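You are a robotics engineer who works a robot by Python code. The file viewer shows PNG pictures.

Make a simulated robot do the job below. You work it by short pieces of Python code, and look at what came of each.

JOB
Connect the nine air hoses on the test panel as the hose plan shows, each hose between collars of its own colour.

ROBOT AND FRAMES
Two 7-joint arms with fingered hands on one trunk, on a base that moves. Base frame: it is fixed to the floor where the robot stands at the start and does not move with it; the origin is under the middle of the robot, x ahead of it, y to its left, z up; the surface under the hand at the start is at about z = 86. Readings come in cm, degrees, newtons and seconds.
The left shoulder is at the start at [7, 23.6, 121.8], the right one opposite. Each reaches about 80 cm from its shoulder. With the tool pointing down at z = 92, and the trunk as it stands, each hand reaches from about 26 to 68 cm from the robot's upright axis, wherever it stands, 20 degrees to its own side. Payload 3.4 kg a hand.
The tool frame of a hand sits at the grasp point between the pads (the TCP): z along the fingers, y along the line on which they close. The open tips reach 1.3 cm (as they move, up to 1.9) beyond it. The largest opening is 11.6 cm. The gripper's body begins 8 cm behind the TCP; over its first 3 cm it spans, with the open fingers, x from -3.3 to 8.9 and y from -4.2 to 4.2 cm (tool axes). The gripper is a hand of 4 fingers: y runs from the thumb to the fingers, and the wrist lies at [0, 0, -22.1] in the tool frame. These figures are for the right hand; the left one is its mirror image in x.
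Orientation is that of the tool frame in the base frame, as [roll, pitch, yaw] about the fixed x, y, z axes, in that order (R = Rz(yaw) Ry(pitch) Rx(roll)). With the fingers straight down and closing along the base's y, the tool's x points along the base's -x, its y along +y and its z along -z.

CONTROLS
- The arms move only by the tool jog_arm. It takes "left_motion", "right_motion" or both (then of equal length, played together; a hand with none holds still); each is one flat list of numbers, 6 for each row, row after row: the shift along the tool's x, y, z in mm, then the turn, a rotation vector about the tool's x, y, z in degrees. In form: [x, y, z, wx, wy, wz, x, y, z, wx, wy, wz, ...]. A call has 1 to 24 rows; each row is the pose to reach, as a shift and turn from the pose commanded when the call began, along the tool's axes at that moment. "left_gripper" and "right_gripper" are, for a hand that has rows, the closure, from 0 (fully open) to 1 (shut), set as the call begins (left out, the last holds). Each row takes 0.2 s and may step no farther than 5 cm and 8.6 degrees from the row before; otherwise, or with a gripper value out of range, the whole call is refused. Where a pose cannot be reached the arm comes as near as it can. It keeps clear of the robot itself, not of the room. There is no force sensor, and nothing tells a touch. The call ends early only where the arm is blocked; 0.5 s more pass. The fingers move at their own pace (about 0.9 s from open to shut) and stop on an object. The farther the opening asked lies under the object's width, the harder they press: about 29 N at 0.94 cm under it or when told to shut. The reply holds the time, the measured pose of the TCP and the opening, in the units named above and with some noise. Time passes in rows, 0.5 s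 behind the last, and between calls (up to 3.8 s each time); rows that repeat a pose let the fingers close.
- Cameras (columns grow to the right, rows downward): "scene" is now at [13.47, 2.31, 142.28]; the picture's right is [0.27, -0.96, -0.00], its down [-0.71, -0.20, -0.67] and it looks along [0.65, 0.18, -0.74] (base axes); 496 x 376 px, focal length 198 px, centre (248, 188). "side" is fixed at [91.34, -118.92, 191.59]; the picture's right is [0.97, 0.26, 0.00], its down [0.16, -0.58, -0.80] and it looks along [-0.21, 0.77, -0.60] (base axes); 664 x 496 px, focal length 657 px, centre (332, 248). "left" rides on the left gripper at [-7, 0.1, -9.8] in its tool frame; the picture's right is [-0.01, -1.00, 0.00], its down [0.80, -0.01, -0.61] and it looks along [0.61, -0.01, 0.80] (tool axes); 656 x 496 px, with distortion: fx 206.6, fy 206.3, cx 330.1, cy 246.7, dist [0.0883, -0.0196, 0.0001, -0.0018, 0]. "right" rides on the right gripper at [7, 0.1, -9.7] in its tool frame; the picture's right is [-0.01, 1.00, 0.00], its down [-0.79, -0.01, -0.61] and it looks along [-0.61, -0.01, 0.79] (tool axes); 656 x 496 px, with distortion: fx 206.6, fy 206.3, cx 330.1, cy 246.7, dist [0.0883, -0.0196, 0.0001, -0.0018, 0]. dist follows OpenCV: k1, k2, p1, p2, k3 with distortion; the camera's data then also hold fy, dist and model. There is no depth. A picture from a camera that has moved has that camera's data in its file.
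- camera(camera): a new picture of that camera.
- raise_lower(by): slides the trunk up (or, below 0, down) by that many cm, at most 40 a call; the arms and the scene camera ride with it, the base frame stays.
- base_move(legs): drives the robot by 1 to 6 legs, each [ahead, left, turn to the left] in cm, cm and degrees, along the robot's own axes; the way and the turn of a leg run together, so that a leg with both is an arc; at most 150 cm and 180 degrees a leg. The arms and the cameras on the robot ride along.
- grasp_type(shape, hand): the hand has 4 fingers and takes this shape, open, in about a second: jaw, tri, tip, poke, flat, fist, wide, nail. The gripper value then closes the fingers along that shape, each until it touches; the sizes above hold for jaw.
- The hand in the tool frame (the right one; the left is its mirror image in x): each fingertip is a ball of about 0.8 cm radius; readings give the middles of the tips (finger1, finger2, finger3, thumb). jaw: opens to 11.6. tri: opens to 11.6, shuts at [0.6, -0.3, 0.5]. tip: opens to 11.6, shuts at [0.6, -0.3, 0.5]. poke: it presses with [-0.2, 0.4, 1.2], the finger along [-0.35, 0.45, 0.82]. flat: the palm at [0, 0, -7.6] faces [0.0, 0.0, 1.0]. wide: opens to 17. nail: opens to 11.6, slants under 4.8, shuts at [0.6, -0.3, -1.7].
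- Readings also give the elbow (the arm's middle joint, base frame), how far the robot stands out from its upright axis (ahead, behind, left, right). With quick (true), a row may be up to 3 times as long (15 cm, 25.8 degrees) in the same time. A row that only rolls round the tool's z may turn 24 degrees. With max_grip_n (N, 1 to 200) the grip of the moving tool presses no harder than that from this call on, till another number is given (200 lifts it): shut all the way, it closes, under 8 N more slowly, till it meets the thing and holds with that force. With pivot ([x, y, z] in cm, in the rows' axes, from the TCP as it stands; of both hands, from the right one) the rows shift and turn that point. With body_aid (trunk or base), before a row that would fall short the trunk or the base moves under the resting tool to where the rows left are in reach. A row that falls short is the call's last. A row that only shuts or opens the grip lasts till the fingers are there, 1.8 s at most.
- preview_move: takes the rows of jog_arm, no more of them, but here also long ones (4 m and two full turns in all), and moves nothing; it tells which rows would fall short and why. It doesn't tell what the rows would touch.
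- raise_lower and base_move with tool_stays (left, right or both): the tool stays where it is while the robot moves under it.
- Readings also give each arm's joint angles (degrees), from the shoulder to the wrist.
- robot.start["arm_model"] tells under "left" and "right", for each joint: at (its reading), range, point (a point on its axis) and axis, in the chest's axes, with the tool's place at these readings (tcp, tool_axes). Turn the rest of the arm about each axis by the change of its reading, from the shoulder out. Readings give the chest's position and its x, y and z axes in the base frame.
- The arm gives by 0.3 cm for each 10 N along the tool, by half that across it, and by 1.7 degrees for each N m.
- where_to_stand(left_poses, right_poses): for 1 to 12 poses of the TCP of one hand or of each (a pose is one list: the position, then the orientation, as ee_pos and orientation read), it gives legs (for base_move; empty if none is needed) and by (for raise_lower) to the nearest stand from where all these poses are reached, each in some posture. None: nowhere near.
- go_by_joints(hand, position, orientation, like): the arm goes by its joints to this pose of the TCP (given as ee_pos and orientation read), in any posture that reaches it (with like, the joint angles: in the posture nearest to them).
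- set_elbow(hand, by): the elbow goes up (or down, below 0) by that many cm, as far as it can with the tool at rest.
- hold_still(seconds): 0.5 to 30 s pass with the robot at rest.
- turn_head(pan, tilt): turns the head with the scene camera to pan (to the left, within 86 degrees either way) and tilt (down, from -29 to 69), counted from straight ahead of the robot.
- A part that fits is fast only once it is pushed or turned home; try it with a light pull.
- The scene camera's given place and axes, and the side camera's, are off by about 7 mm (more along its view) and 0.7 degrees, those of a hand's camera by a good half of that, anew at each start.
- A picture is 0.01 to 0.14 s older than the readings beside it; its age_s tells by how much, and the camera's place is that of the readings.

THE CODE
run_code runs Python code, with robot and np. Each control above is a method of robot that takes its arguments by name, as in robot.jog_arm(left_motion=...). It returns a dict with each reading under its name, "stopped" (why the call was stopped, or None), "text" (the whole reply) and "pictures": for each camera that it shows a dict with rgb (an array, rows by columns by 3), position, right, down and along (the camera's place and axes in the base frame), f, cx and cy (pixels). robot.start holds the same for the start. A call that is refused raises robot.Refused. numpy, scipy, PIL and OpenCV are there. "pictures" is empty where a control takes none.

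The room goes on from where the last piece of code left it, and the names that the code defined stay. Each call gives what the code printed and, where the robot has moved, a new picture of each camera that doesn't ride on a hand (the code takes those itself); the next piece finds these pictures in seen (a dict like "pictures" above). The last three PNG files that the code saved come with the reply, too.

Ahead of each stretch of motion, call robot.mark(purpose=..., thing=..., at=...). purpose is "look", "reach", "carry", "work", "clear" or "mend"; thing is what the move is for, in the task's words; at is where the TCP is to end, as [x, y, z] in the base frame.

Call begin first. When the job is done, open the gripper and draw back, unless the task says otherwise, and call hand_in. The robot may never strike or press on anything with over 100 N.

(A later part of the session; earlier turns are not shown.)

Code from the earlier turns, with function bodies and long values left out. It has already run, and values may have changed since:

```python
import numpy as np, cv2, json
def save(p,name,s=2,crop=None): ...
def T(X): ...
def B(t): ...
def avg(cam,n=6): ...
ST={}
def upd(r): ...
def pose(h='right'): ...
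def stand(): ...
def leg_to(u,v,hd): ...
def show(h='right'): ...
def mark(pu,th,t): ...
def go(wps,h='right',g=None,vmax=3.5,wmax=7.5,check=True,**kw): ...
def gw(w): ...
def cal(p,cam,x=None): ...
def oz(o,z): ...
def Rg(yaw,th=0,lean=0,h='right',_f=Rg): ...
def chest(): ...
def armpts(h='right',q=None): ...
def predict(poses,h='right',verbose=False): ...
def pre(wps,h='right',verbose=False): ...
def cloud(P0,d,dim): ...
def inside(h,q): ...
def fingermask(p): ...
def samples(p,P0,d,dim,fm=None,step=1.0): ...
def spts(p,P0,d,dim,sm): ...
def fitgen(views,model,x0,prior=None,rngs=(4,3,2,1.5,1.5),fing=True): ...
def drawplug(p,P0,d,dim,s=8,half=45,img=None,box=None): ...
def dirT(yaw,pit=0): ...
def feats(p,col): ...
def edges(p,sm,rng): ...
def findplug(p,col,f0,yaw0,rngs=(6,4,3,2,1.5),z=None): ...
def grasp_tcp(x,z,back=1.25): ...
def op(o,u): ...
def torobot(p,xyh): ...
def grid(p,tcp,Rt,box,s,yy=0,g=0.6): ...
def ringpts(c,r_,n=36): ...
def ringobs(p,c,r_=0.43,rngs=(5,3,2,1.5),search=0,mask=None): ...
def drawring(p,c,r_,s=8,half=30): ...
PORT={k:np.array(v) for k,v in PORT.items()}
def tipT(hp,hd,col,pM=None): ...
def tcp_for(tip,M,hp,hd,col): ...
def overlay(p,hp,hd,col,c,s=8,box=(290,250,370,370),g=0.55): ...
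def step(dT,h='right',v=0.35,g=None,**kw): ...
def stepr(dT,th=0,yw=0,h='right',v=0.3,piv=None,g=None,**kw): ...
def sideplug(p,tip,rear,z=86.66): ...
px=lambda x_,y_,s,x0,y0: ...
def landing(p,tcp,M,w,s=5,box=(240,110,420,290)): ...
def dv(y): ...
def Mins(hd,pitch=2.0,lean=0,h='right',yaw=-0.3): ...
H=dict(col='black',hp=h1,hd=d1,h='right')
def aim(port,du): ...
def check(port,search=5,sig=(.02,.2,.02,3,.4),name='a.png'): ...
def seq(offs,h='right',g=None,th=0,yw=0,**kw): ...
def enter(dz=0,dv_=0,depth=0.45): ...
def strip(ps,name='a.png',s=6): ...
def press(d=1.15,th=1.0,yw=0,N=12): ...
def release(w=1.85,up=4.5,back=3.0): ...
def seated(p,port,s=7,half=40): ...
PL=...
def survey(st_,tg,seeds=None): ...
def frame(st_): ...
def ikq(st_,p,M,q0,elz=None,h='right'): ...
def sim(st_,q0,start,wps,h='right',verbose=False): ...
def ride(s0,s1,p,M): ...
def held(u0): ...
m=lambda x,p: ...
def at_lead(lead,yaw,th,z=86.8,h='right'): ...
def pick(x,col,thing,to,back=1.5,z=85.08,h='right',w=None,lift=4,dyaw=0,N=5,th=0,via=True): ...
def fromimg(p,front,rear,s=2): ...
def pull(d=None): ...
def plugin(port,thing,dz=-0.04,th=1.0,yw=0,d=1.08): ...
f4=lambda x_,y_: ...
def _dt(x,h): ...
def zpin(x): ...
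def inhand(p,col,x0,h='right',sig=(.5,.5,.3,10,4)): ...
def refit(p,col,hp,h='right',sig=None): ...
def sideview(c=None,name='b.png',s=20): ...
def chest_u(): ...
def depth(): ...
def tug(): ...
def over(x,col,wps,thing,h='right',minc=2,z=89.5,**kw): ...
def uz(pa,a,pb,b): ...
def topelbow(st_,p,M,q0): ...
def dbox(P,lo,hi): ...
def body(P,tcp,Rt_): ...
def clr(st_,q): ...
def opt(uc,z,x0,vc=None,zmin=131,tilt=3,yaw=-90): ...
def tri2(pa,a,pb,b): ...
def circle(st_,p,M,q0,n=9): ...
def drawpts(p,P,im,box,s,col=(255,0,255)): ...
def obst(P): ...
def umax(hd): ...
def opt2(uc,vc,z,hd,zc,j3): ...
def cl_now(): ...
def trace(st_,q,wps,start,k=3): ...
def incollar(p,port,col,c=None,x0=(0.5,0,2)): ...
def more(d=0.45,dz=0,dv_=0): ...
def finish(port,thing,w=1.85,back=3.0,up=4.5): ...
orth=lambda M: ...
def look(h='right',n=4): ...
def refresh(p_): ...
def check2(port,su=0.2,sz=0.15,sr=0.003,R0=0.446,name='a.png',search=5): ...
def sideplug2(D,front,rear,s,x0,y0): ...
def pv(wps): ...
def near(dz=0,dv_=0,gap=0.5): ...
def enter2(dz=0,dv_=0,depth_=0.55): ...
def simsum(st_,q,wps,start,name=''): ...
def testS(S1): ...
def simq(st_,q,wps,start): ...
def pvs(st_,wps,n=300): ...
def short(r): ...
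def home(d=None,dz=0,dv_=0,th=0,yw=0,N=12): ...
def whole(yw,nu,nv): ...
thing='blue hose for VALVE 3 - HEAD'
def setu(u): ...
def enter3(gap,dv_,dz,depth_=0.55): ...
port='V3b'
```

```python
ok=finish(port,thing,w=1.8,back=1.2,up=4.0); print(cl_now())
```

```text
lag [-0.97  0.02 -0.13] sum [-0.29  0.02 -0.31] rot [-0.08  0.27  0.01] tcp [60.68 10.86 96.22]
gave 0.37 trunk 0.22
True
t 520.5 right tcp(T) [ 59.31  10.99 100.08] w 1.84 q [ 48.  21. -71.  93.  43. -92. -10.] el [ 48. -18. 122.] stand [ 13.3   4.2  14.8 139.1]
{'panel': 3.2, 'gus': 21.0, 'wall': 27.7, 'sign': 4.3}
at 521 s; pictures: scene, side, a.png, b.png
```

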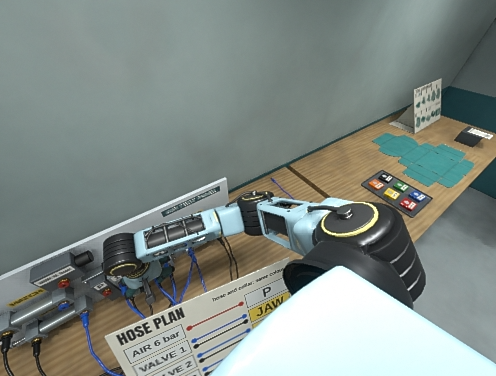

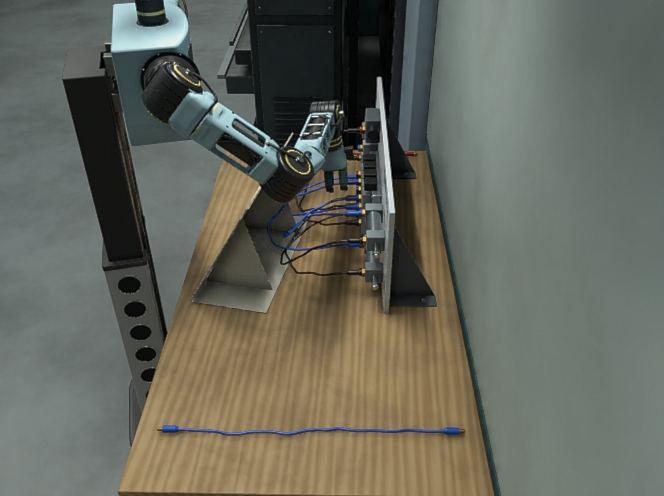

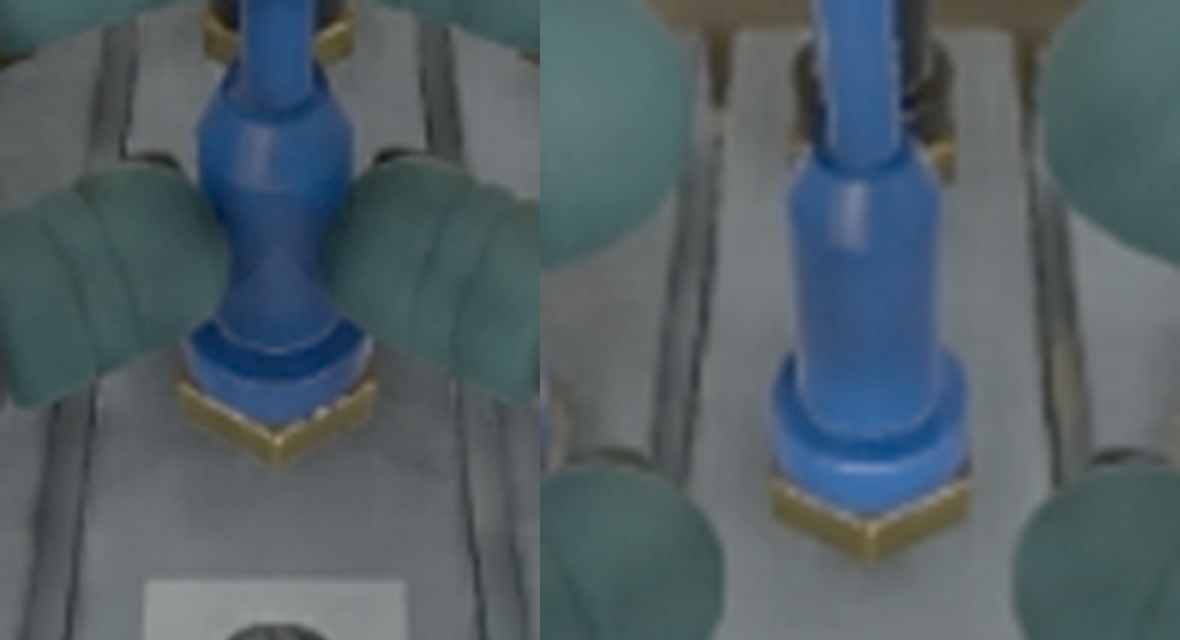

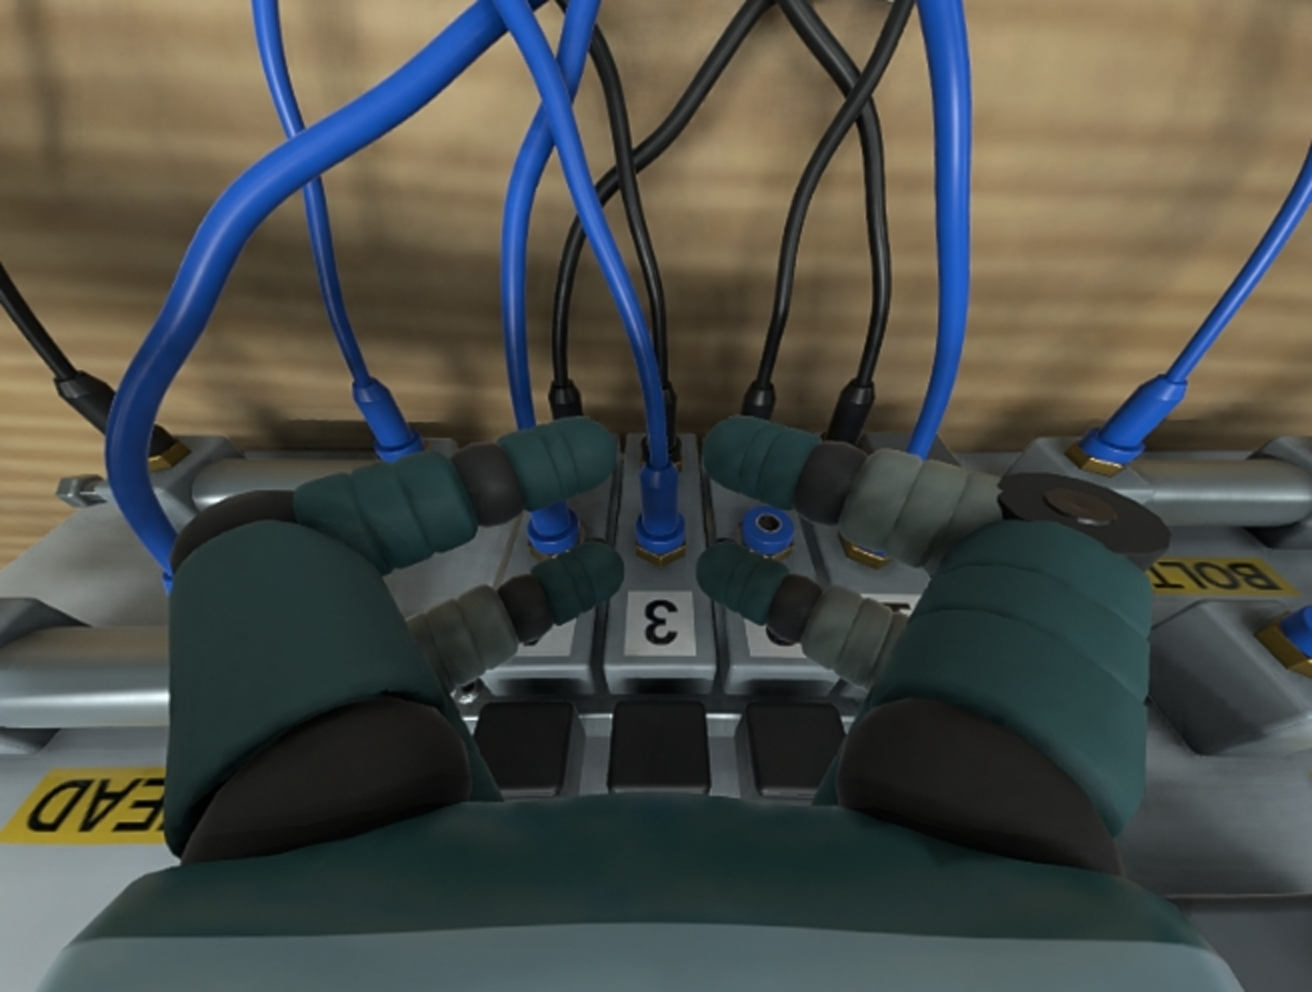

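```python
PORT['V3b']=np.array([63.8,10.92,97.8]); PORT['V2b']=np.array([63.82,15.18,97.8])
thing='blue hose for VALVE 2 - HATCH'
xD=PL['bDnear'].copy(); SL=(8,21,37,139.4)
wr=[([59.3,9.5,105],Rg(3,4)),([58,-3,110],Rg(-10)),([56,-22,107],Rg(-50)),([48,-40,100],Rg(-105)),([37,-52,93],Rg(-155))]
wd=[(grasp_tcp(xD,89.5,1.5),Rg(xD[2])),(grasp_tcp(xD,84.95,1.6),Rg(xD[2]))]
print(short(pvs(stand(),wr+wd)))
q1,e1=simsum(stand(),np.array(ST['right_joint angles']),wr+wd,pose(),'reach')
for ln in (20,30,40):
    wc=[(grasp_tcp(xD,89,1.6),Rg(xD[2])),([42,-54,112],Rg(-150)),([52,-50,135],Rg(-120,0,5)),([55,-42,152],Rg(-100,0,ln*0.6)),([54,-25,163],Rg(-85,0,ln)),([51,-8,167],Rg(-76,0,ln)),([50,0,168],Rg(-72,0,ln))]
    print(ln,short(pvs(stand(),wr+wd+wc))); q2,e2=simsum(stand(),q1,wc,e1,'lift')
```

```text
OK
reach {'err': 3.1, 'panel': 2.0, 'gus': 12.9, 'wall': 26.0, 'sign': 4.3} lim [ 88.  34.   0.  19.   0.  11. 134.] j6 10.0 q [  54.   95. -147.   80.  164.  -10.   24.] el [ 31. -44. 138.]
20 row 13, 14 (row 13: joint 2, 6 at its end (1 is at the shoulder); short by 8.8 cm and 4.0 degrees; no clear po
lift {'err': 4.5, 'panel': 33.7, 'gus': 41.9, 'wall': 30.8, 'sign': 23.5} lim [ 46.   0.   0.  41.   0.   0. 122.] j6 13.0 q [ -20.  147.   90.   74.  128. -115.   50.] el [ 37. -27. 162.]
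30 row 14 (row 14: joint 2, 6 at its end (1 is at the shoulder); short by 6.2 cm and 3.0 degrees; another posture
lift {'err': 2.8, 'panel': 33.7, 'gus': 41.9, 'wall': 31.5, 'sign': 23.5} lim [ 48.   0.   0.  41.   0.   0. 122.] j6 13.0 q [ -18.  147.   90.   77.  123. -112.   50.] el [ 36. -27. 162.]
40 row 14 (row 14: joint 2, 6 at its end (1 is at the shoulder); short by 2.2 cm and 1.0 degrees; another posture
lift {'err': 2.0, 'panel': 33.7, 'gus': 41.9, 'wall': 31.8, 'sign': 23.5} lim [ 50.   0.   0.  41.   0.   5. 120.] j6 13.0 q [ -16.  147.   90.   81.  118. -108.   52.] el [ 36. -27. 163.]
at 521 s; pictures: scene, side
```

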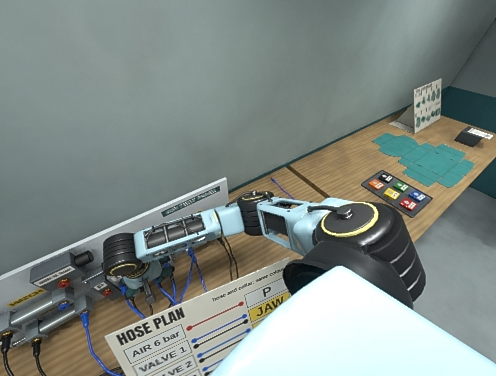

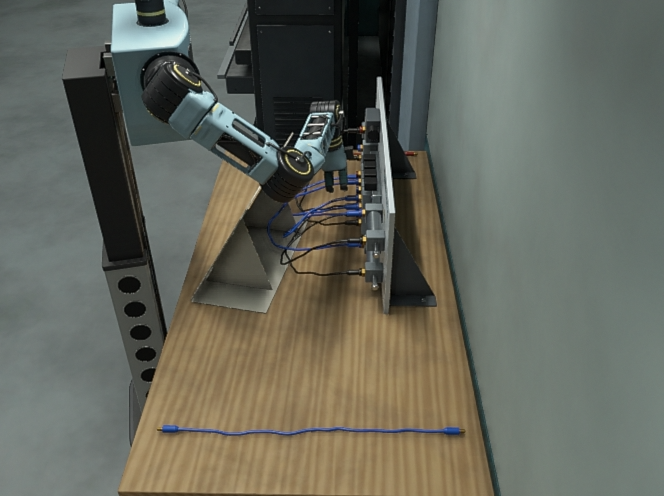

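```python
def leftA():
    return [([57,18,112],Rg(-30)),([50,26,131],Rg(-48,0,5)),([41,32.5,142],Rg(-46,0,10)),([49,25,130],Rg(-48,0,3)),([57,18,118],Rg(-50)),([58,15.5,104],Rg(-30,3)),([60.5,15.2,96],Rg(0,6)),([59,16,103],Rg(0,3)),([57,26,112],Rg(25)),([45,38,106],Rg(80)),([33,44,96],Rg(125)),([27,46.5,89.5],Rg(137)),([27,46.5,85],Rg(137)),([33,45,98],Rg(120)),([47,42,108],Rg(60)),([56,33,106],Rg(10,3)),([61,32.25,100],Rg(0,6))]
def leftB():
    return [([57,18,112],Rg(0)),([58,32,105],Rg(0,4)),([48,44,107],Rg(70)),([35,54,97],Rg(150)),([29.5,57,89.5],Rg(182)),([29.5,57,85],Rg(182)),([36,54,112],Rg(140)),([46,48,135],Rg(40)),([44,40,145],Rg(-35)),([42,39,141],Rg(-42)),([50,32,130],Rg(-42)),([57,25,118],Rg(-42)),([60.5,23.65,96],Rg(0,6)),([57,28,112],Rg(20)),([45,42,106],Rg(80)),([26,52.5,89.5],Rg(140)),([26,52.5,85],Rg(140)),([36,46,102],Rg(110)),([54,32,114],Rg(20)),([60.7,27.5,108.6],Rg(0,6))]
for st_ in [(8,21,37),(9,25,42),(11,25,46),(10,27,46),(12,25.5,49),(13.6,25.4,48),(9,27,50)]:
    st_=st_+(139.4,); print(st_,round(umax(st_[2]),1),[short(pvs(st_,w())).replace('(1 is at the shoulder)','')[:95] for w in (leftA,leftB)])
```

```text
(8, 21, 37, 139.4) 17.1 ['OK', "row 5, 6, 7, 17 (row 5: the arm would meet the robot's body; short by 3.7 cm and 12.0 degrees; "]
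(9, 25, 42, 139.4) 16.1 ['OK', 'OK']
(11, 25, 46, 139.4) 15.3 ['row 2, 3, 4, 5 (row 2: joint 4 at its end ; short by 18.5 cm and 16.0 degrees; another p', 'OK']
(10, 27, 46, 139.4) 15.3 ['row 2, 3, 4, 5 (row 2: joint 4 at its end ; short by 17.2 cm and 15.0 degrees; another p', 'OK']
(12, 25.5, 49, 139.4) 14.7 ['row 1, 2, 3, 4, 5, 6 (row 1: joint 4 at its end ; short by 8.4 cm and 12.0 degrees; anot', 'row 1 (row 1: joint 4 at its end ; short by 8.4 cm and 7.0 degrees; another posture of t']
(13.6, 25.4, 48, 139.4) 14.9 ['row 1, 2, 3, 4, 5, 6 (row 1: joint 4 at its end ; short by 10.3 cm and 16.0 degrees; ano', 'row 1, 2, 12, 13 (row 1: joint 4 at its end ; short by 10.3 cm and 9.0 degrees; another ']
(9, 27, 50, 139.4) 14.5 ['row 2, 3, 4, 5 (row 2: joint 4 at its end ; short by 17.1 cm and 14.0 degrees; another p', 'OK']
at 521 s; pictures: scene, side
```

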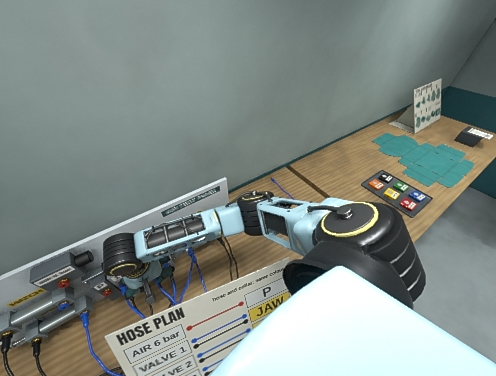

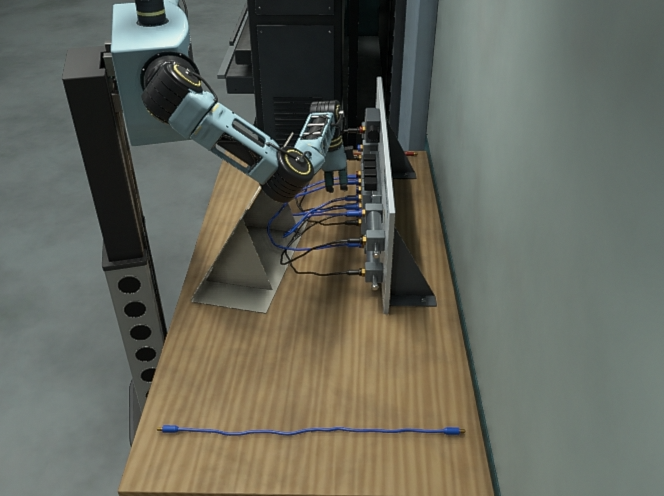

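```python
SL=(9,25,42,139.4); SRD=(17.6,-28.5,31,139.4); xD=PL['bDfar'].copy()
w0=[([59.5,10,105],Rg(3,4)),([58.5,3,114],Rg(-5,0)),([57,-12,120],Rg(-15))]
q1,e1=simsum(stand(),np.array(ST['right_joint angles']),w0,pose(),'lift')
e2=ride(stand(),SRD,*e1); print(T(e2[0]))
w1=[([71,-48,110],Rg(0)),(grasp_tcp(xD,89.5,1.5),Rg(xD[2])),(grasp_tcp(xD,84.95,1.6),Rg(xD[2]))]
q2,e3=simsum(SRD,q1,w1,e2,'reach')
pre_=ride(SL,SRD,B([43,31,168]),Rg(-46,0,35)); print(T(pre_[0]))
w2=[(grasp_tcp(xD,89,1.6),Rg(xD[2])),([72,-55,112],Rg(-8)),([64,-50,138],Rg(-25,4,6)),([58,-41,157],Rg(-45,4,22)),(T(pre_[0]),pre_[1])]
q3,e4=simsum(SRD,q2,w2,e3,'up'); print(short(pvs(SRD,[(T(e2[0]),e2[1])]+w1+w2)))
e5=ride(SRD,SL,*e4)
w3=[([42,32,155],Rg(-46,0,22))]+leftA()[2:]
print(short(pvs(SL,[([57,18,112],Rg(-30)),([50,26,131],Rg(-48,0,5)),([42,32,155],Rg(-46,0,22)),(T(e5[0]),e5[1])]+w3)))
q4,e6=simsum(SL,q3,w3[:6],e5,'V2b'); q5,e7=simsum(SL,q4,w3[6:12],e6,'tail'); q6,e8=simsum(SL,q5,w3[12:],e7,'HATCH')
wb=leftB(); q7,e9=simsum(SL,q6,wb[1:6],e8,'red'); q8,e10=simsum(SL,q7,wb[6:13],e9,'P'); q9,e11=simsum(SL,q8,wb[13:17],e10,'tail'); q10,e12=simsum(SL,q9,wb[17:],e11,'air')
```

```text
lift {'err': 0.0, 'panel': 1.8, 'gus': 20.9, 'wall': 25.6, 'sign': 4.4} lim [112.  44.  78.  19.  81.   1. 156.] j6 94.0 q [  46.   63.  -36.  125.   83. -112.   -8.] el [ 43. -37. 131.]
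[ 64.06 -31.93 120.34]
reach {'err': 0.0, 'panel': 15.3, 'gus': 24.3, 'wall': 4.5, 'sign': 27.2} lim [91. 49. 93. 18. 74.  7. 96.] j6 55.0 q [ 28.  56. -54.  45.  80. -55. -76.] el [ 55. -59. 125.]
[ 52.12 -29.1  168.  ]
up {'err': 0.0, 'panel': 29.2, 'gus': 35.8, 'wall': 4.6, 'sign': 31.1} lim [71.  0. 83. 22. 12.  6. 99.] j6 56.0 q [   5.  147.   64.   80.  137. -109.   42.] el [ 41. -57. 164.]
OK
OK
V2b {'err': 0.0, 'panel': 1.0, 'gus': 27.1, 'wall': 25.5, 'sign': 2.8} lim [ 27.   2.  83.   4.  20.   2. 111.] j6 70.0 q [-35.  65.   6. 116.  51. -70. -24.] el [ 43.  -9. 128.]
tail {'err': 23.7, 'panel': 1.3, 'gus': 21.6, 'wall': 25.8, 'sign': 3.3} lim [  0.   0. 105.   9.  71.  28.  93.] j6 20.0 q [-66. 147.  26. 134.  58. -20. -77.] el [ 56.  17. 147.]
HATCH {'err': 21.8, 'panel': 0.5, 'gus': 12.7, 'wall': 25.0, 'sign': 6.7} lim [  0.   0. 100.  10.  67.  61.  96.] j6 21.0 q [-66. 140.  23. 106.  89. -38.  10.] el [ 57.  13. 146.]
red {'err': 27.8, 'panel': 1.5, 'gus': 13.7, 'wall': 25.8, 'sign': 9.3} lim [  0.   0. 101.  16.  66.  63.  39.] j6 19.0 q [ -66.  147.   32.  128.   68.  -19. -132.] el [ 56.  17. 147.]
P {'err': 26.1, 'panel': 0.8, 'gus': 20.0, 'wall': 25.3, 'sign': 5.6} lim [ 0.  0. 57. 14. 32.  7. 42.] j6 20.0 q [-66. 129.  13. 111.  73. -32.  14.] el [ 57.   8. 144.]
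tail {'err': 26.8, 'panel': 1.1, 'gus': 19.7, 'wall': 25.6, 'sign': 4.2} lim [  0.   0. 103.  11.  62.  61.  87.] j6 19.0 q [-66. 147.  30. 132.  63. -19. -84.] el [ 56.  17. 147.]
air {'err': 24.9, 'panel': 3.4, 'gus': 18.8, 'wall': 25.3, 'sign': 8.6} lim [ 0.  0. 97. 12. 66. 47. 90.] j6 20.0 q [-53. 112.  31. 121.  83. -63.   1.] el [ 54.   1. 144.]
at 521 s; pictures: scene, side
```

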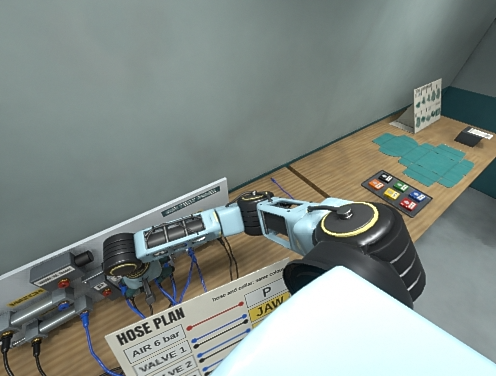

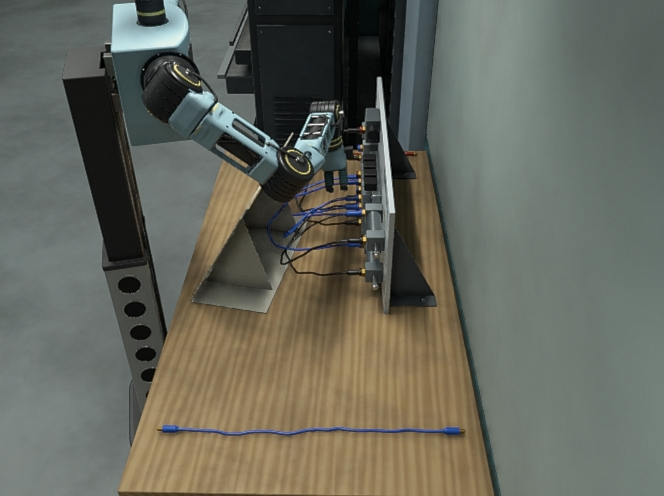

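```python
qC=np.array([46.,77,-96,62,108,-43,-84])
q2,_,_=ikq(SRD,e3[0],e3[1],qC); print(q2.round(0))
for post,ln in [([50,39,167],38),([53,37,167],42),([49,42,167],42)]:
    pre_=ride(SL,SRD,B(post),Rg(-46,0,ln)); print(T(pre_[0]))
    w2=[(grasp_tcp(xD,89,1.6),Rg(xD[2])),([77,-52,112],Rg(-8)),([74,-42,135],Rg(-25,4,6)),([68,-31,155],Rg(-45,4,24)),(T(pre_[0]),pre_[1])]
    q3=trace(SRD,q2,w2,e3,4); e5=ride(SRD,SL,*pre_)
    w3=[([46,36,155],Rg(-46,0,25))]+leftA()[2:]
    q4,e6=simsum(SL,q3,w3[:6],e5,'V2b')
```

```text
[ 48.  58. -96.  45. 107. -45. -77.]
[ 60.52 -22.58 167.  ]
[ 79. -56.  87.] [ 50.  63. -97.  52. 104. -46. -73.] 0.0 [ 57. -59. 130.] {'panel': 30.5, 'gus': 35.9, 'wall': 4.6, 'sign': 31.1}
[ 79. -55. 100.] [ 64.  83. -93.  82.  91. -61. -56.] 0.0 [ 54. -65. 137.] {'panel': 29.2, 'gus': 35.2, 'wall': 5.4, 'sign': 31.1}
[ 77. -52. 113.] [ 75.  92. -83.  99.  89. -82. -44.] 0.0 [ 51. -68. 139.] {'panel': 26.9, 'gus': 34.7, 'wall': 7.2, 'sign': 31.1}
[ 75. -47. 125.] [ 86.  90. -72. 106.  93. -99. -26.] 0.0 [ 52. -67. 140.] {'panel': 28.2, 'gus': 37.0, 'wall': 9.5, 'sign': 31.1}
[ 74. -41. 137.] [  99.   77.  -64.  103.   97. -115.   -4.] 0.0 [ 56. -63. 142.] {'panel': 33.8, 'gus': 42.5, 'wall': 11.8, 'sign': 31.1}
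[ 70. -35. 149.] [ 130.   64.  -82.   97.  106. -115.   18.] 0.0 [ 57. -60. 149.] {'panel': 41.4, 'gus': 50.5, 'wall': 16.0, 'sign': 31.1}
[ 66. -28. 159.] [ 142.   47.  -82.   86.  107. -115.   36.] 0.0 [ 55. -55. 156.] {'panel': 41.4, 'gus': 50.5, 'wall': 21.9, 'sign': 31.1}
[ 61. -23. 167.] [ 150.   32.  -80.   74.  105. -114.   46.] 0.0 [ 52. -49. 161.] {'panel': 41.4, 'gus': 50.5, 'wall': 28.4, 'sign': 31.1}
V2b {'err': 0.0, 'panel': 1.0, 'gus': 27.7, 'wall': 25.5, 'sign': 2.8} lim [21. 42. 13.  4. 34.  0. 95.] j6 51.0 q [  91.   89. -134.  116.   61.  -51.   -9.] el [ 50.  -7. 137.]
[ 63.08 -25.12 167.  ]
[ 79. -56.  87.] [ 51.  63. -97.  52. 104. -46. -73.] 0.0 [ 57. -59. 130.] {'panel': 30.5, 'gus': 35.9, 'wall': 4.6, 'sign': 31.1}
[ 79. -55. 100.] [ 65.  83. -93.  82.  91. -61. -56.] 0.0 [ 54. -65. 137.] {'panel': 29.2, 'gus': 35.2, 'wall': 5.4, 'sign': 31.1}
[ 77. -52. 113.] [ 75.  92. -83.  99.  89. -82. -43.] 0.0 [ 51. -68. 139.] {'panel': 26.9, 'gus': 34.7, 'wall': 7.2, 'sign': 31.1}
[ 75. -47. 126.] [  86.   90.  -71.  106.   93. -100.  -25.] 0.0 [ 52. -67. 140.] {'panel': 28.3, 'gus': 37.2, 'wall': 9.6, 'sign': 31.1}
[ 73. -41. 138.] [ 102.   77.  -66.  103.   98. -115.   -3.] 0.0 [ 56. -63. 142.] {'panel': 34.2, 'gus': 42.8, 'wall': 12.0, 'sign': 31.1}
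[ 70. -34. 149.] [ 130.   63.  -81.   97.  106. -115.   20.] 0.0 [ 57. -60. 149.] {'panel': 41.4, 'gus': 50.5, 'wall': 16.5, 'sign': 31.1}
[ 66. -28. 161.] [ 144.   47.  -81.   86.  105. -114.   36.] 0.0 [ 55. -55. 156.] {'panel': 41.4, 'gus': 50.5, 'wall': 22.4, 'sign': 31.1}
[ 63. -25. 167.] [ 150.   38.  -80.   79.  102. -112.   43.] 0.0 [ 53. -52. 160.] {'panel': 41.4, 'gus': 50.5, 'wall': 26.3, 'sign': 31.1}
V2b {'err': 0.0, 'panel': 1.0, 'gus': 27.7, 'wall': 25.5, 'sign': 2.8} lim [21. 42. 13.  4. 34.  1. 95.] j6 51.0 q [  91.   89. -134.  116.   61.  -51.   -9.] el [ 50.  -7. 137.]
[ 60.11 -19.44 167.  ]
[ 79. -56.  87.] [ 51.  63. -97.  52. 104. -46. -73.] 0.0 [ 57. -59. 130.] {'panel': 30.5, 'gus': 35.9, 'wall': 4.6, 'sign': 31.1}
[ 79. -55. 100.] [ 65.  83. -93.  82.  91. -62. -56.] 0.0 [ 54. -66. 137.] {'panel': 29.2, 'gus': 35.2, 'wall': 5.4, 'sign': 31.1}
[ 77. -52. 113.] [ 75.  92. -83.  99.  89. -82. -43.] 0.0 [ 51. -68. 139.] {'panel': 26.9, 'gus': 34.7, 'wall': 7.3, 'sign': 31.1}
[ 75. -47. 126.] [  86.   90.  -71.  106.   93. -101.  -24.] 0.0 [ 52. -67. 140.] {'panel': 28.4, 'gus': 37.3, 'wall': 9.7, 'sign': 31.1}
[ 73. -40. 138.] [ 104.   77.  -68.  103.   98. -115.   -2.] 0.0 [ 56. -63. 143.] {'panel': 34.6, 'gus': 43.2, 'wall': 12.2, 'sign': 31.1}
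[ 70. -34. 150.] [ 133.   63.  -83.   96.  106. -115.   20.] 0.0 [ 57. -59. 150.] {'panel': 41.4, 'gus': 50.5, 'wall': 16.6, 'sign': 31.1}
[ 65. -27. 160.] [ 143.   45.  -81.   86.  106. -113.   38.] 0.0 [ 55. -54. 157.] {'panel': 41.4, 'gus': 50.5, 'wall': 22.8, 'sign': 31.1}
[ 60. -19. 167.] [ 150.   29.  -80.   76.  102. -110.   49.] 0.0 [ 52. -48. 161.] {'panel': 41.4, 'gus': 50.5, 'wall': 29.3, 'sign': 31.1}
V2b {'err': 0.0, 'panel': 1.0, 'gus': 27.7, 'wall': 25.5, 'sign': 2.8} lim [21. 42. 13.  4. 34.  2. 94.] j6 51.0 q [  91.   89. -134.  116.   61.  -51.   -9.] el [ 50.  -7. 137.]
at 521 s; pictures: none, as the robot has not moved
```

```python
qh=np.array([150.,32,-80,74,105,-110,46])
for st_ in [(8,21,37,139.4),(7,24,41,139.4),(6.5,25.5,42,139.4)]:
    print(st_,[short(pvs(st_,w()))[:60] for w in (leftA,leftB)])
    e5=(B([50,39,167]),Rg(-46,0,40)); q3,_,_=ikq(st_,*e5,qh)
    w3=[([46,36,155],Rg(-46,0,27)),([42,33,142],Rg(-46,0,14)),([50,26,130],Rg(-48,0,3))]+leftA()[4:]
    q4,e6=simsum(st_,q3,w3[:6],e5,' V2b'); q5,e7=simsum(st_,q4,w3[6:12],e6,' tail'); q6,e8=simsum(st_,q5,w3[12:],e7,' HATCH')
    wb=leftB(); q7,e9=simsum(st_,q6,wb[1:6],e8,' red'); q8,e10=simsum(st_,q7,wb[6:13],e9,' P')
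```

```text
(8, 21, 37, 139.4) ['OK', "row 5, 6, 7, 17 (row 5: the arm would meet the robot's body;"]
 V2b {'err': 0.0, 'panel': 1.0, 'gus': 27.6, 'wall': 25.5, 'sign': 2.8} lim [ 24.  47.  20.  17.  43.   8. 100.] j6 52.0 q [  86.   72. -127.  109.   66.  -52.   -6.] el [ 51.  -8. 137.]
 tail {'err': 0.0, 'panel': 1.4, 'gus': 21.6, 'wall': 25.9, 'sign': 3.3} lim [68. 10. 21. 24. 74. 39. 75.] j6 54.0 q [  62.  -13. -126.   65.   73.  -54.  -97.] el [ 40.  26. 126.]
 HATCH {'err': 0.0, 'panel': 0.5, 'gus': 12.7, 'wall': 25.0, 'sign': 9.7} lim [77. 13. 23. 37. 75. 43. 79.] j6 56.0 q [  85.   43. -115.   92.   78.  -62.    1.] el [ 55.   6. 136.]
 red {'err': 2.4, 'panel': 1.5, 'gus': 13.7, 'wall': 26.0, 'sign': 9.3} lim [78.  0. 32. 30. 75. 43.  1.] j6 61.0 q [  44.  -23.  -90.   32.   49.  -61. -171.] el [ 33.  27. 122.]
 P {'err': 1.6, 'panel': 0.8, 'gus': 20.0, 'wall': 25.3, 'sign': 5.6} lim [50.  0. 37. 26. 45.  0.  5.] j6 59.0 q [  75.   58. -110.  101.   67.  -59.   -1.] el [ 53.  -2. 134.]
(7, 24, 41, 139.4) ['OK', 'OK']
 V2b {'err': 0.0, 'panel': 1.0, 'gus': 27.7, 'wall': 25.5, 'sign': 2.8} lim [ 22.  49.  15.  12.  41.   4. 100.] j6 50.0 q [  90.   84. -132.  111.   65.  -50.  -11.] el [ 49.  -6. 138.]
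 tail {'err': 0.0, 'panel': 1.4, 'gus': 21.6, 'wall': 25.9, 'sign': 3.3} lim [65. 20. 17. 21. 77. 37. 84.] j6 53.0 q [  65.   -3. -127.   79.   67.  -53.  -88.] el [ 43.  29. 126.]
 HATCH {'err': 0.0, 'panel': 0.5, 'gus': 12.7, 'wall': 25.0, 'sign': 9.9} lim [76. 22. 21. 29. 78. 43. 87.] j6 55.0 q [  86.   56. -117.  100.   75.  -61.    1.] el [ 55.   6. 137.]
 red {'err': 0.0, 'panel': 1.5, 'gus': 13.7, 'wall': 26.0, 'sign': 9.3} lim [77.  3. 27. 30. 77. 44.  9.] j6 56.0 q [  56.  -20. -120.   37.   82.  -56. -163.] el [ 35.  33. 125.]
 P {'err': 0.0, 'panel': 0.8, 'gus': 20.0, 'wall': 25.3, 'sign': 5.6} lim [30.  7.  7. 20. 31. 10. 16.] j6 47.0 q [  97.   63. -140.  106.   72.  -47.    1.] el [ 54.   2. 139.]
(6.5, 25.5, 42, 139.4) ['OK', 'OK']
 V2b {'err': 0.0, 'panel': 1.0, 'gus': 27.7, 'wall': 25.5, 'sign': 2.8} lim [ 21.  44.  12.  10.  40.   2. 101.] j6 50.0 q [  93.   88. -135.  111.   65.  -50.  -15.] el [ 48.  -6. 138.]
 tail {'err': 0.0, 'panel': 1.4, 'gus': 21.6, 'wall': 25.9, 'sign': 3.3} lim [64. 24. 15. 20. 78. 35. 87.] j6 53.0 q [  65.    1. -128.   83.   64.  -53.  -85.] el [ 44.  30. 126.]
 HATCH {'err': 0.0, 'panel': 0.5, 'gus': 12.7, 'wall': 25.0, 'sign': 9.9} lim [75. 26. 20. 27. 78. 44. 90.] j6 55.0 q [  87.   60. -118.  102.   75.  -60.   -1.] el [ 54.   6. 137.]
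 red {'err': 0.0, 'panel': 1.5, 'gus': 13.7, 'wall': 26.0, 'sign': 9.3} lim [76.  9. 26. 28. 78. 45. 15.] j6 55.0 q [  60.  -14. -121.   48.   81.  -55. -157.] el [ 37.  34. 125.]
 P {'err': 0.0, 'panel': 0.8, 'gus': 20.0, 'wall': 25.3, 'sign': 5.6} lim [27. 12.  4. 18. 30. 10. 21.] j6 46.0 q [  99.   68. -143.  106.   71.  -46.   -1.] el [ 53.   2. 139.]
at 521 s; pictures: scene, side
```

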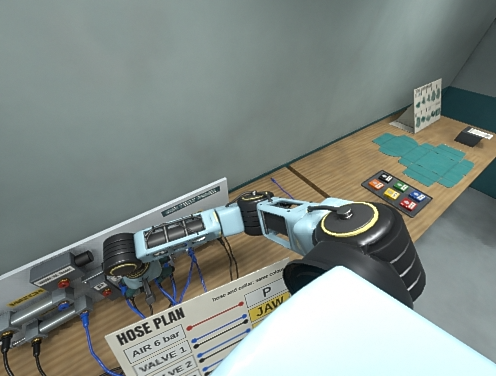

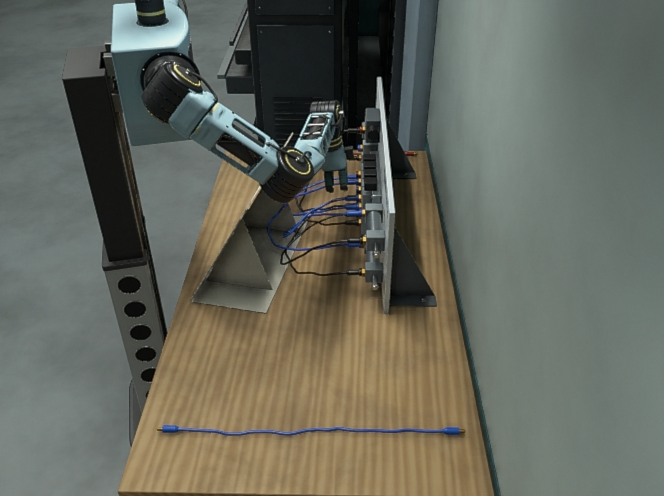

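```python
SL=(6.8,24.5,41.5,139.4)
le=T(ride(stand(),SRD,np.array(ST['left_elbow']),np.eye(3))[0]); lt=T(ride(stand(),SRD,*pose('left'))[0]); print('left elbow, tcp there',le,lt)
if le[2]>122 or le[0]<20:
    mark('reach',thing,grasp_tcp(xD,85.1,1.5))
    r=go(w0,g=gw(1.9),max_grip_n=200); show()
    if r is not None:
        r=upd(robot.base_move(legs=[leg_to(*SRD[:3])])); print(r['stopped']); show()
        if not r['stopped']:
            x=over(xD.copy(),'blue',[([72,-48,108],Rg(0))],thing,minc=0.5); print(cl_now())
```

```text
left elbow, tcp there [  8.16  10.25 162.3 ] [ 36.65   7.96 151.01]
t 523.2 right tcp(T) [ 56.55 -12.13 119.95] w 1.96 q [  65.   72.  -56.  128.   90. -102.   -7.] el [ 42. -39. 136.] stand [ 13.3   4.2  14.8 138.9]
None
t 525.7 right tcp(T) [ 63.28 -31.73 119.94] w 1.96 q [  65.   72.  -57.  128.   90. -102.   -7.] el [ 57. -61. 136.] stand [ 17.1 -28.3  30.7 138.9]
(array([29.43, 24.58]), array([ 38.,  58., -75.,  44.,  94., -51., -78.]), np.float64(0.0))
t 529.8 right tcp(T) [ 79.62 -55.73  89.34] w 1.96 q [ 40.  68. -75.  59.  92. -53. -70.] el [ 55. -61. 129.] stand [ 17.1 -28.3  30.7 138.9]
plug [ 82.68 -56.05  -0.93] rms 0.21
{'panel': 31.0, 'gus': 36.5, 'wall': 4.9, 'sign': 30.8}
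at 530 s; pictures: scene, side, a.png
```

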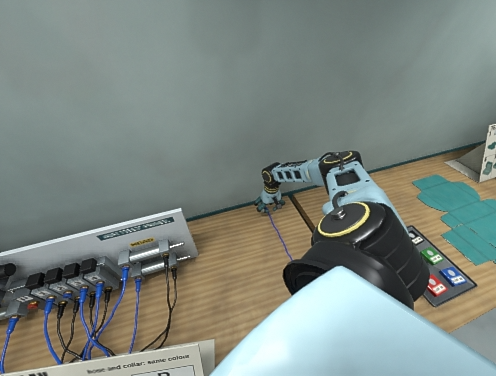

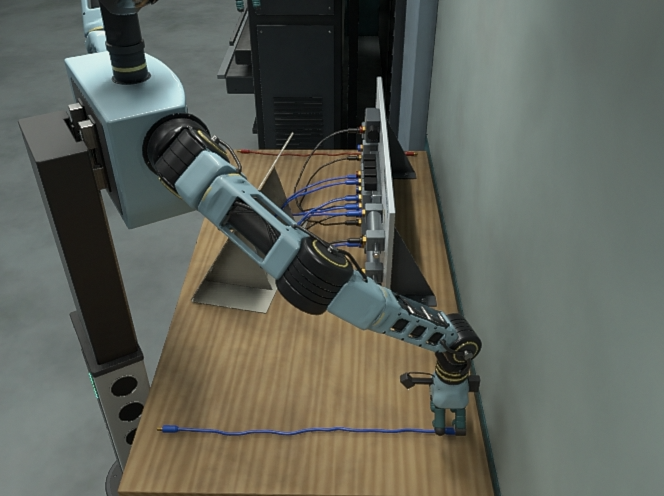

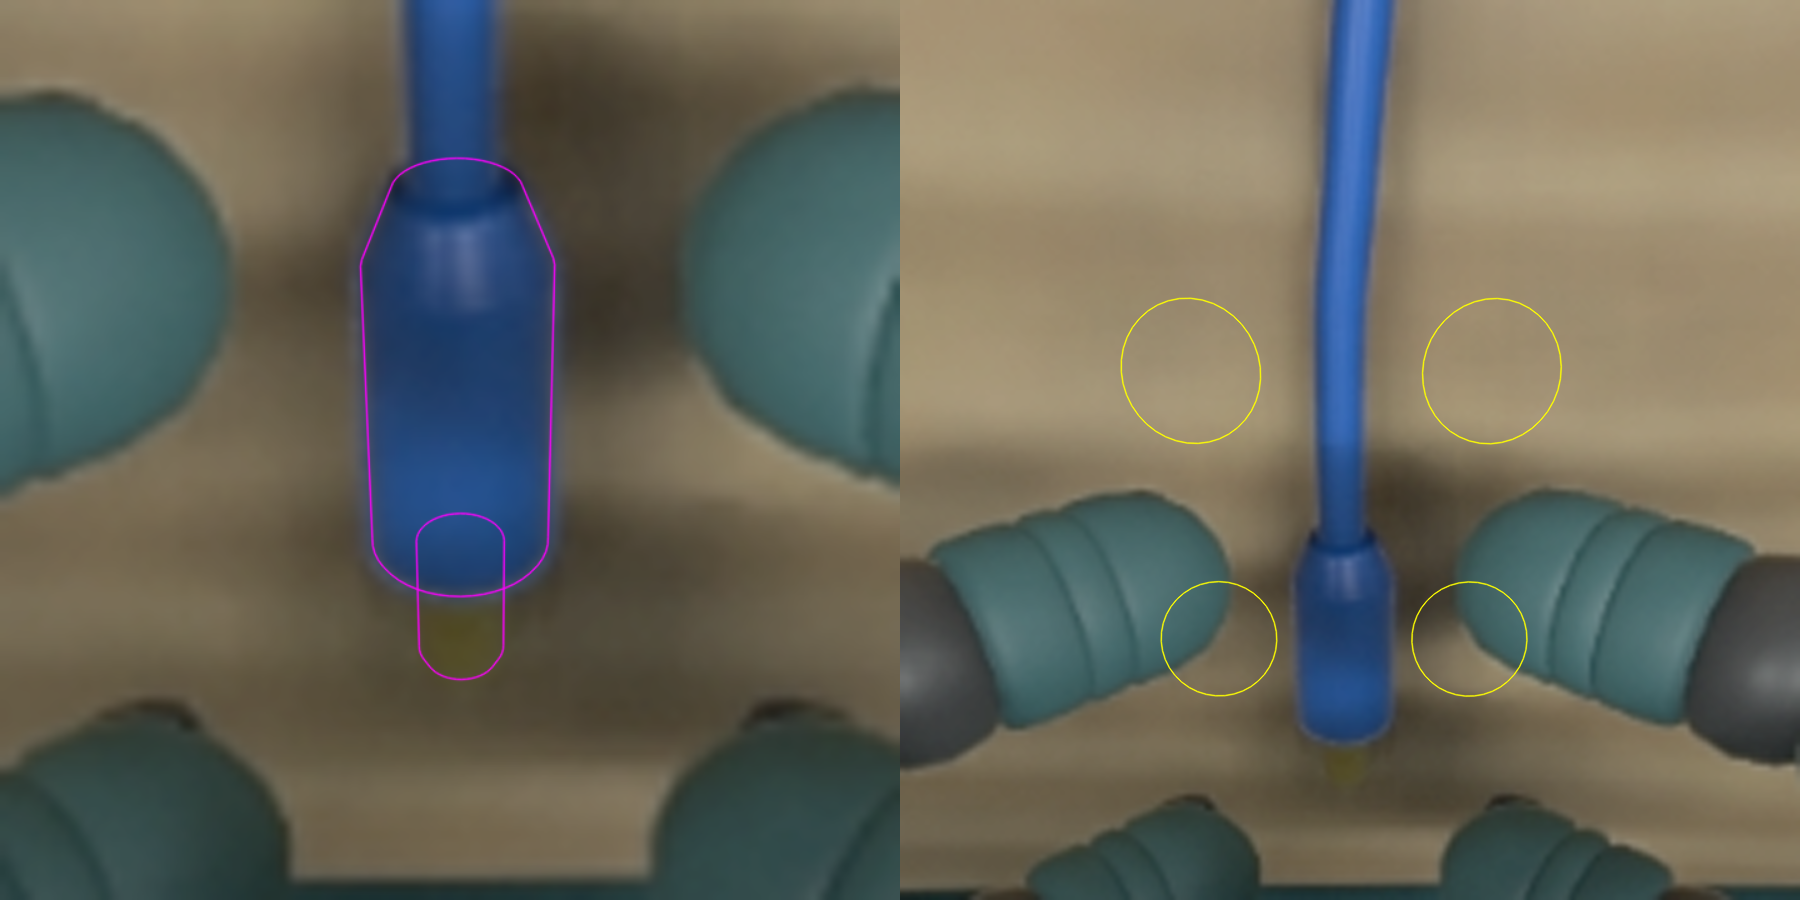

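```python
pick(x,'blue',thing,PORT['V2b']+[-4.5,0,-1.6],back=1.68,z=84.95); show()
```

```text
down err [ 0.16 -0.05  0.2 ]
[[1.83, 0.97, -1.7], [-1.89, 1.4, -1.75], [-1.84, -1.32, -1.68], [1.86, -0.85, -1.64]]
[[1.83, 0.97, -1.7], [-1.86, 1.34, -1.81], [-1.89, -1.31, -1.79], [1.95, -0.76, -1.78]]
inhand [-3.74  0.09 -1.48 -0.15 -1.48] rms 0.13
t 535.9 right tcp(T) [ 79.02 -56.11  88.95] w 0.41 q [ 38.  68. -74.  60.  91. -53. -70.] el [ 55. -61. 129.] stand [ 17.1 -28.3  30.7 139. ]
at 536 s; pictures: scene, side, a.png
```

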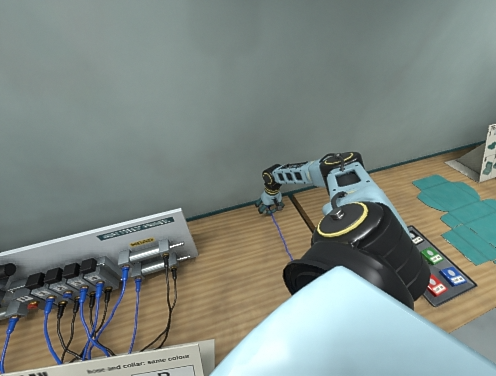

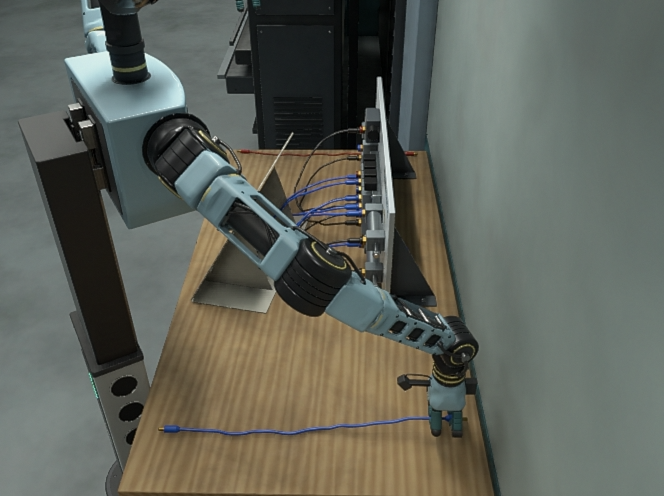

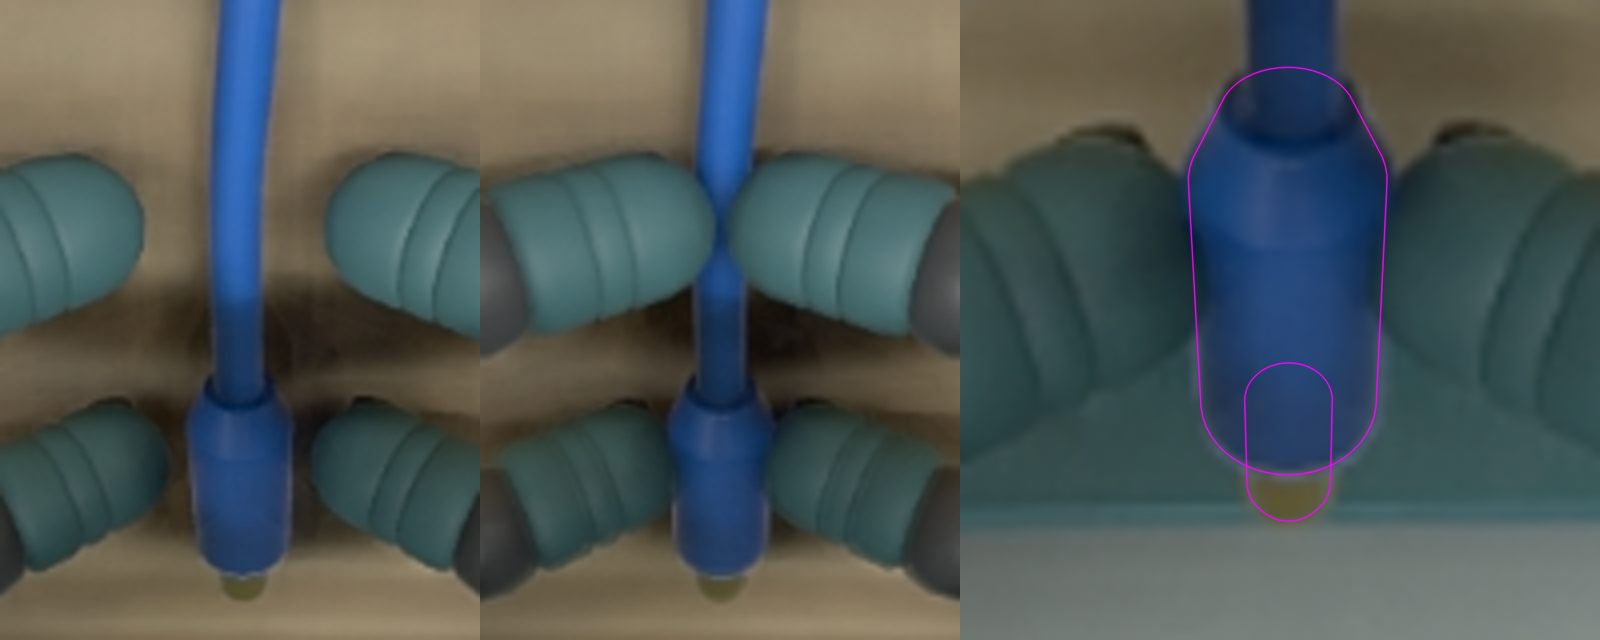

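```python
pre_=ride(SL,stand(),B([50,39,167]),Rg(-46,0,40)); print(T(pre_[0]))
w2=[([76.5,-53,112],Rg(-6,3)),([73,-44,134],Rg(-22,12,8)),([68,-32,154],Rg(-45,8,28)),(T(pre_[0]),pre_[1])]
q3=trace(stand(),np.array(ST['right_joint angles']),w2,pose(),4)
```

```text
[ 62.23 -22.15 166.61]
[ 79. -56.  91.] [ 40.  71. -74.  64.  90. -54. -67.] 0.0 [ 55. -62. 131.] {'panel': 30.6, 'gus': 36.2, 'wall': 5.3, 'sign': 30.8}
[ 77. -55. 104.] [ 47.  89. -68.  91.  88. -67. -53.] 0.0 [ 51. -67. 138.] {'panel': 28.8, 'gus': 35.2, 'wall': 7.3, 'sign': 30.8}
[ 76. -52. 117.] [ 55.  98. -58. 106.  91. -82. -40.] 0.0 [ 49. -69. 141.] {'panel': 27.8, 'gus': 36.1, 'wall': 9.8, 'sign': 30.8}
[ 74. -46. 130.] [  66.   93.  -43.  114.   92. -101.  -19.] 0.0 [ 50. -68. 141.] {'panel': 30.5, 'gus': 39.4, 'wall': 12.6, 'sign': 30.8}
[ 71. -40. 142.] [ 108.   77.  -64.  110.   96. -115.    6.] 0.0 [ 55. -64. 143.] {'panel': 37.2, 'gus': 45.8, 'wall': 15.7, 'sign': 30.8}
[ 68. -32. 153.] [ 134.   59.  -77.   98.  102. -115.   29.] 0.0 [ 56. -58. 151.] {'panel': 41.5, 'gus': 50.6, 'wall': 19.7, 'sign': 30.8}
[ 64. -25. 164.] [ 143.   39.  -76.   81.  100. -115.   41.] 0.0 [ 54. -51. 158.] {'panel': 41.5, 'gus': 50.6, 'wall': 25.0, 'sign': 30.8}
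[ 62. -22. 167.] [ 146.   32.  -76.   74.   99. -114.   44.] 0.0 [ 53. -49. 160.] {'panel': 41.5, 'gus': 50.6, 'wall': 26.9, 'sign': 30.8}
at 536 s; pictures: none, as the robot has not moved
```

```python
w2=[([79,-51,112],Rg(-6,3)),([79,-41,134],Rg(-20,12,8)),([74.5,-34,152],Rg(-40,12,25)),([68,-27.5,162.5],Rg(-52,5,36)),(T(pre_[0]),pre_[1])]
q3=trace(stand(),np.array(ST['right_joint angles']),w2,pose(),4)
r=go(w2,vmax=3.0); show()
D=cal(avg('side',3),'side'); p=look(); hp,hd,i1=inhand(p,'blue',H['hp']); save(p,'b.png')
```

```text
[ 79. -56.  91.] [ 40.  70. -74.  63.  90. -55. -67.] 0.0 [ 55. -62. 130.] {'panel': 30.5, 'gus': 36.1, 'wall': 5.1, 'sign': 30.8}
[ 79. -53. 104.] [ 48.  85. -68.  87.  86. -69. -53.] 0.0 [ 53. -66. 136.] {'panel': 27.8, 'gus': 34.1, 'wall': 5.7, 'sign': 30.8}
[ 79. -49. 117.] [ 59.  88. -59.  98.  86. -86. -41.] 0.0 [ 52. -67. 139.] {'panel': 26.0, 'gus': 34.2, 'wall': 6.6, 'sign': 30.8}
[ 79. -43. 129.] [  72.   79.  -50.  101.   84. -104.  -24.] 0.0 [ 55. -64. 139.] {'panel': 28.3, 'gus': 37.2, 'wall': 7.3, 'sign': 30.8}
[ 78. -38. 141.] [  98.   67.  -56.   95.   84. -115.   -6.] 0.0 [ 58. -60. 142.] {'panel': 35.4, 'gus': 43.8, 'wall': 9.1, 'sign': 30.8}
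[ 74. -33. 153.] [ 128.   57.  -75.   88.   92. -115.   16.] 0.0 [ 57. -57. 150.] {'panel': 41.4, 'gus': 50.4, 'wall': 14.2, 'sign': 30.8}
[ 67. -27. 163.] [ 141.   41.  -76.   79.   96. -115.   35.] 0.0 [ 55. -52. 157.] {'panel': 41.5, 'gus': 50.6, 'wall': 21.7, 'sign': 30.8}
[ 62. -22. 167.] [ 145.   32.  -75.   74.   98. -115.   44.] 0.0 [ 53. -49. 160.] {'panel': 41.5, 'gus': 50.6, 'wall': 26.9, 'sign': 30.8}
t 545.4 right tcp(T) [ 62.45 -22.14 166.69] w 0.36 q [ 151.   33.  -83.   74.  104. -111.   43.] el [ 52. -50. 160.] stand [ 17.1 -28.3  30.7 138.8]
inhand [-3.65  0.1  -1.41 -0.59 -3.73] rms 0.24
at 547 s; pictures: scene, side, b.png
```

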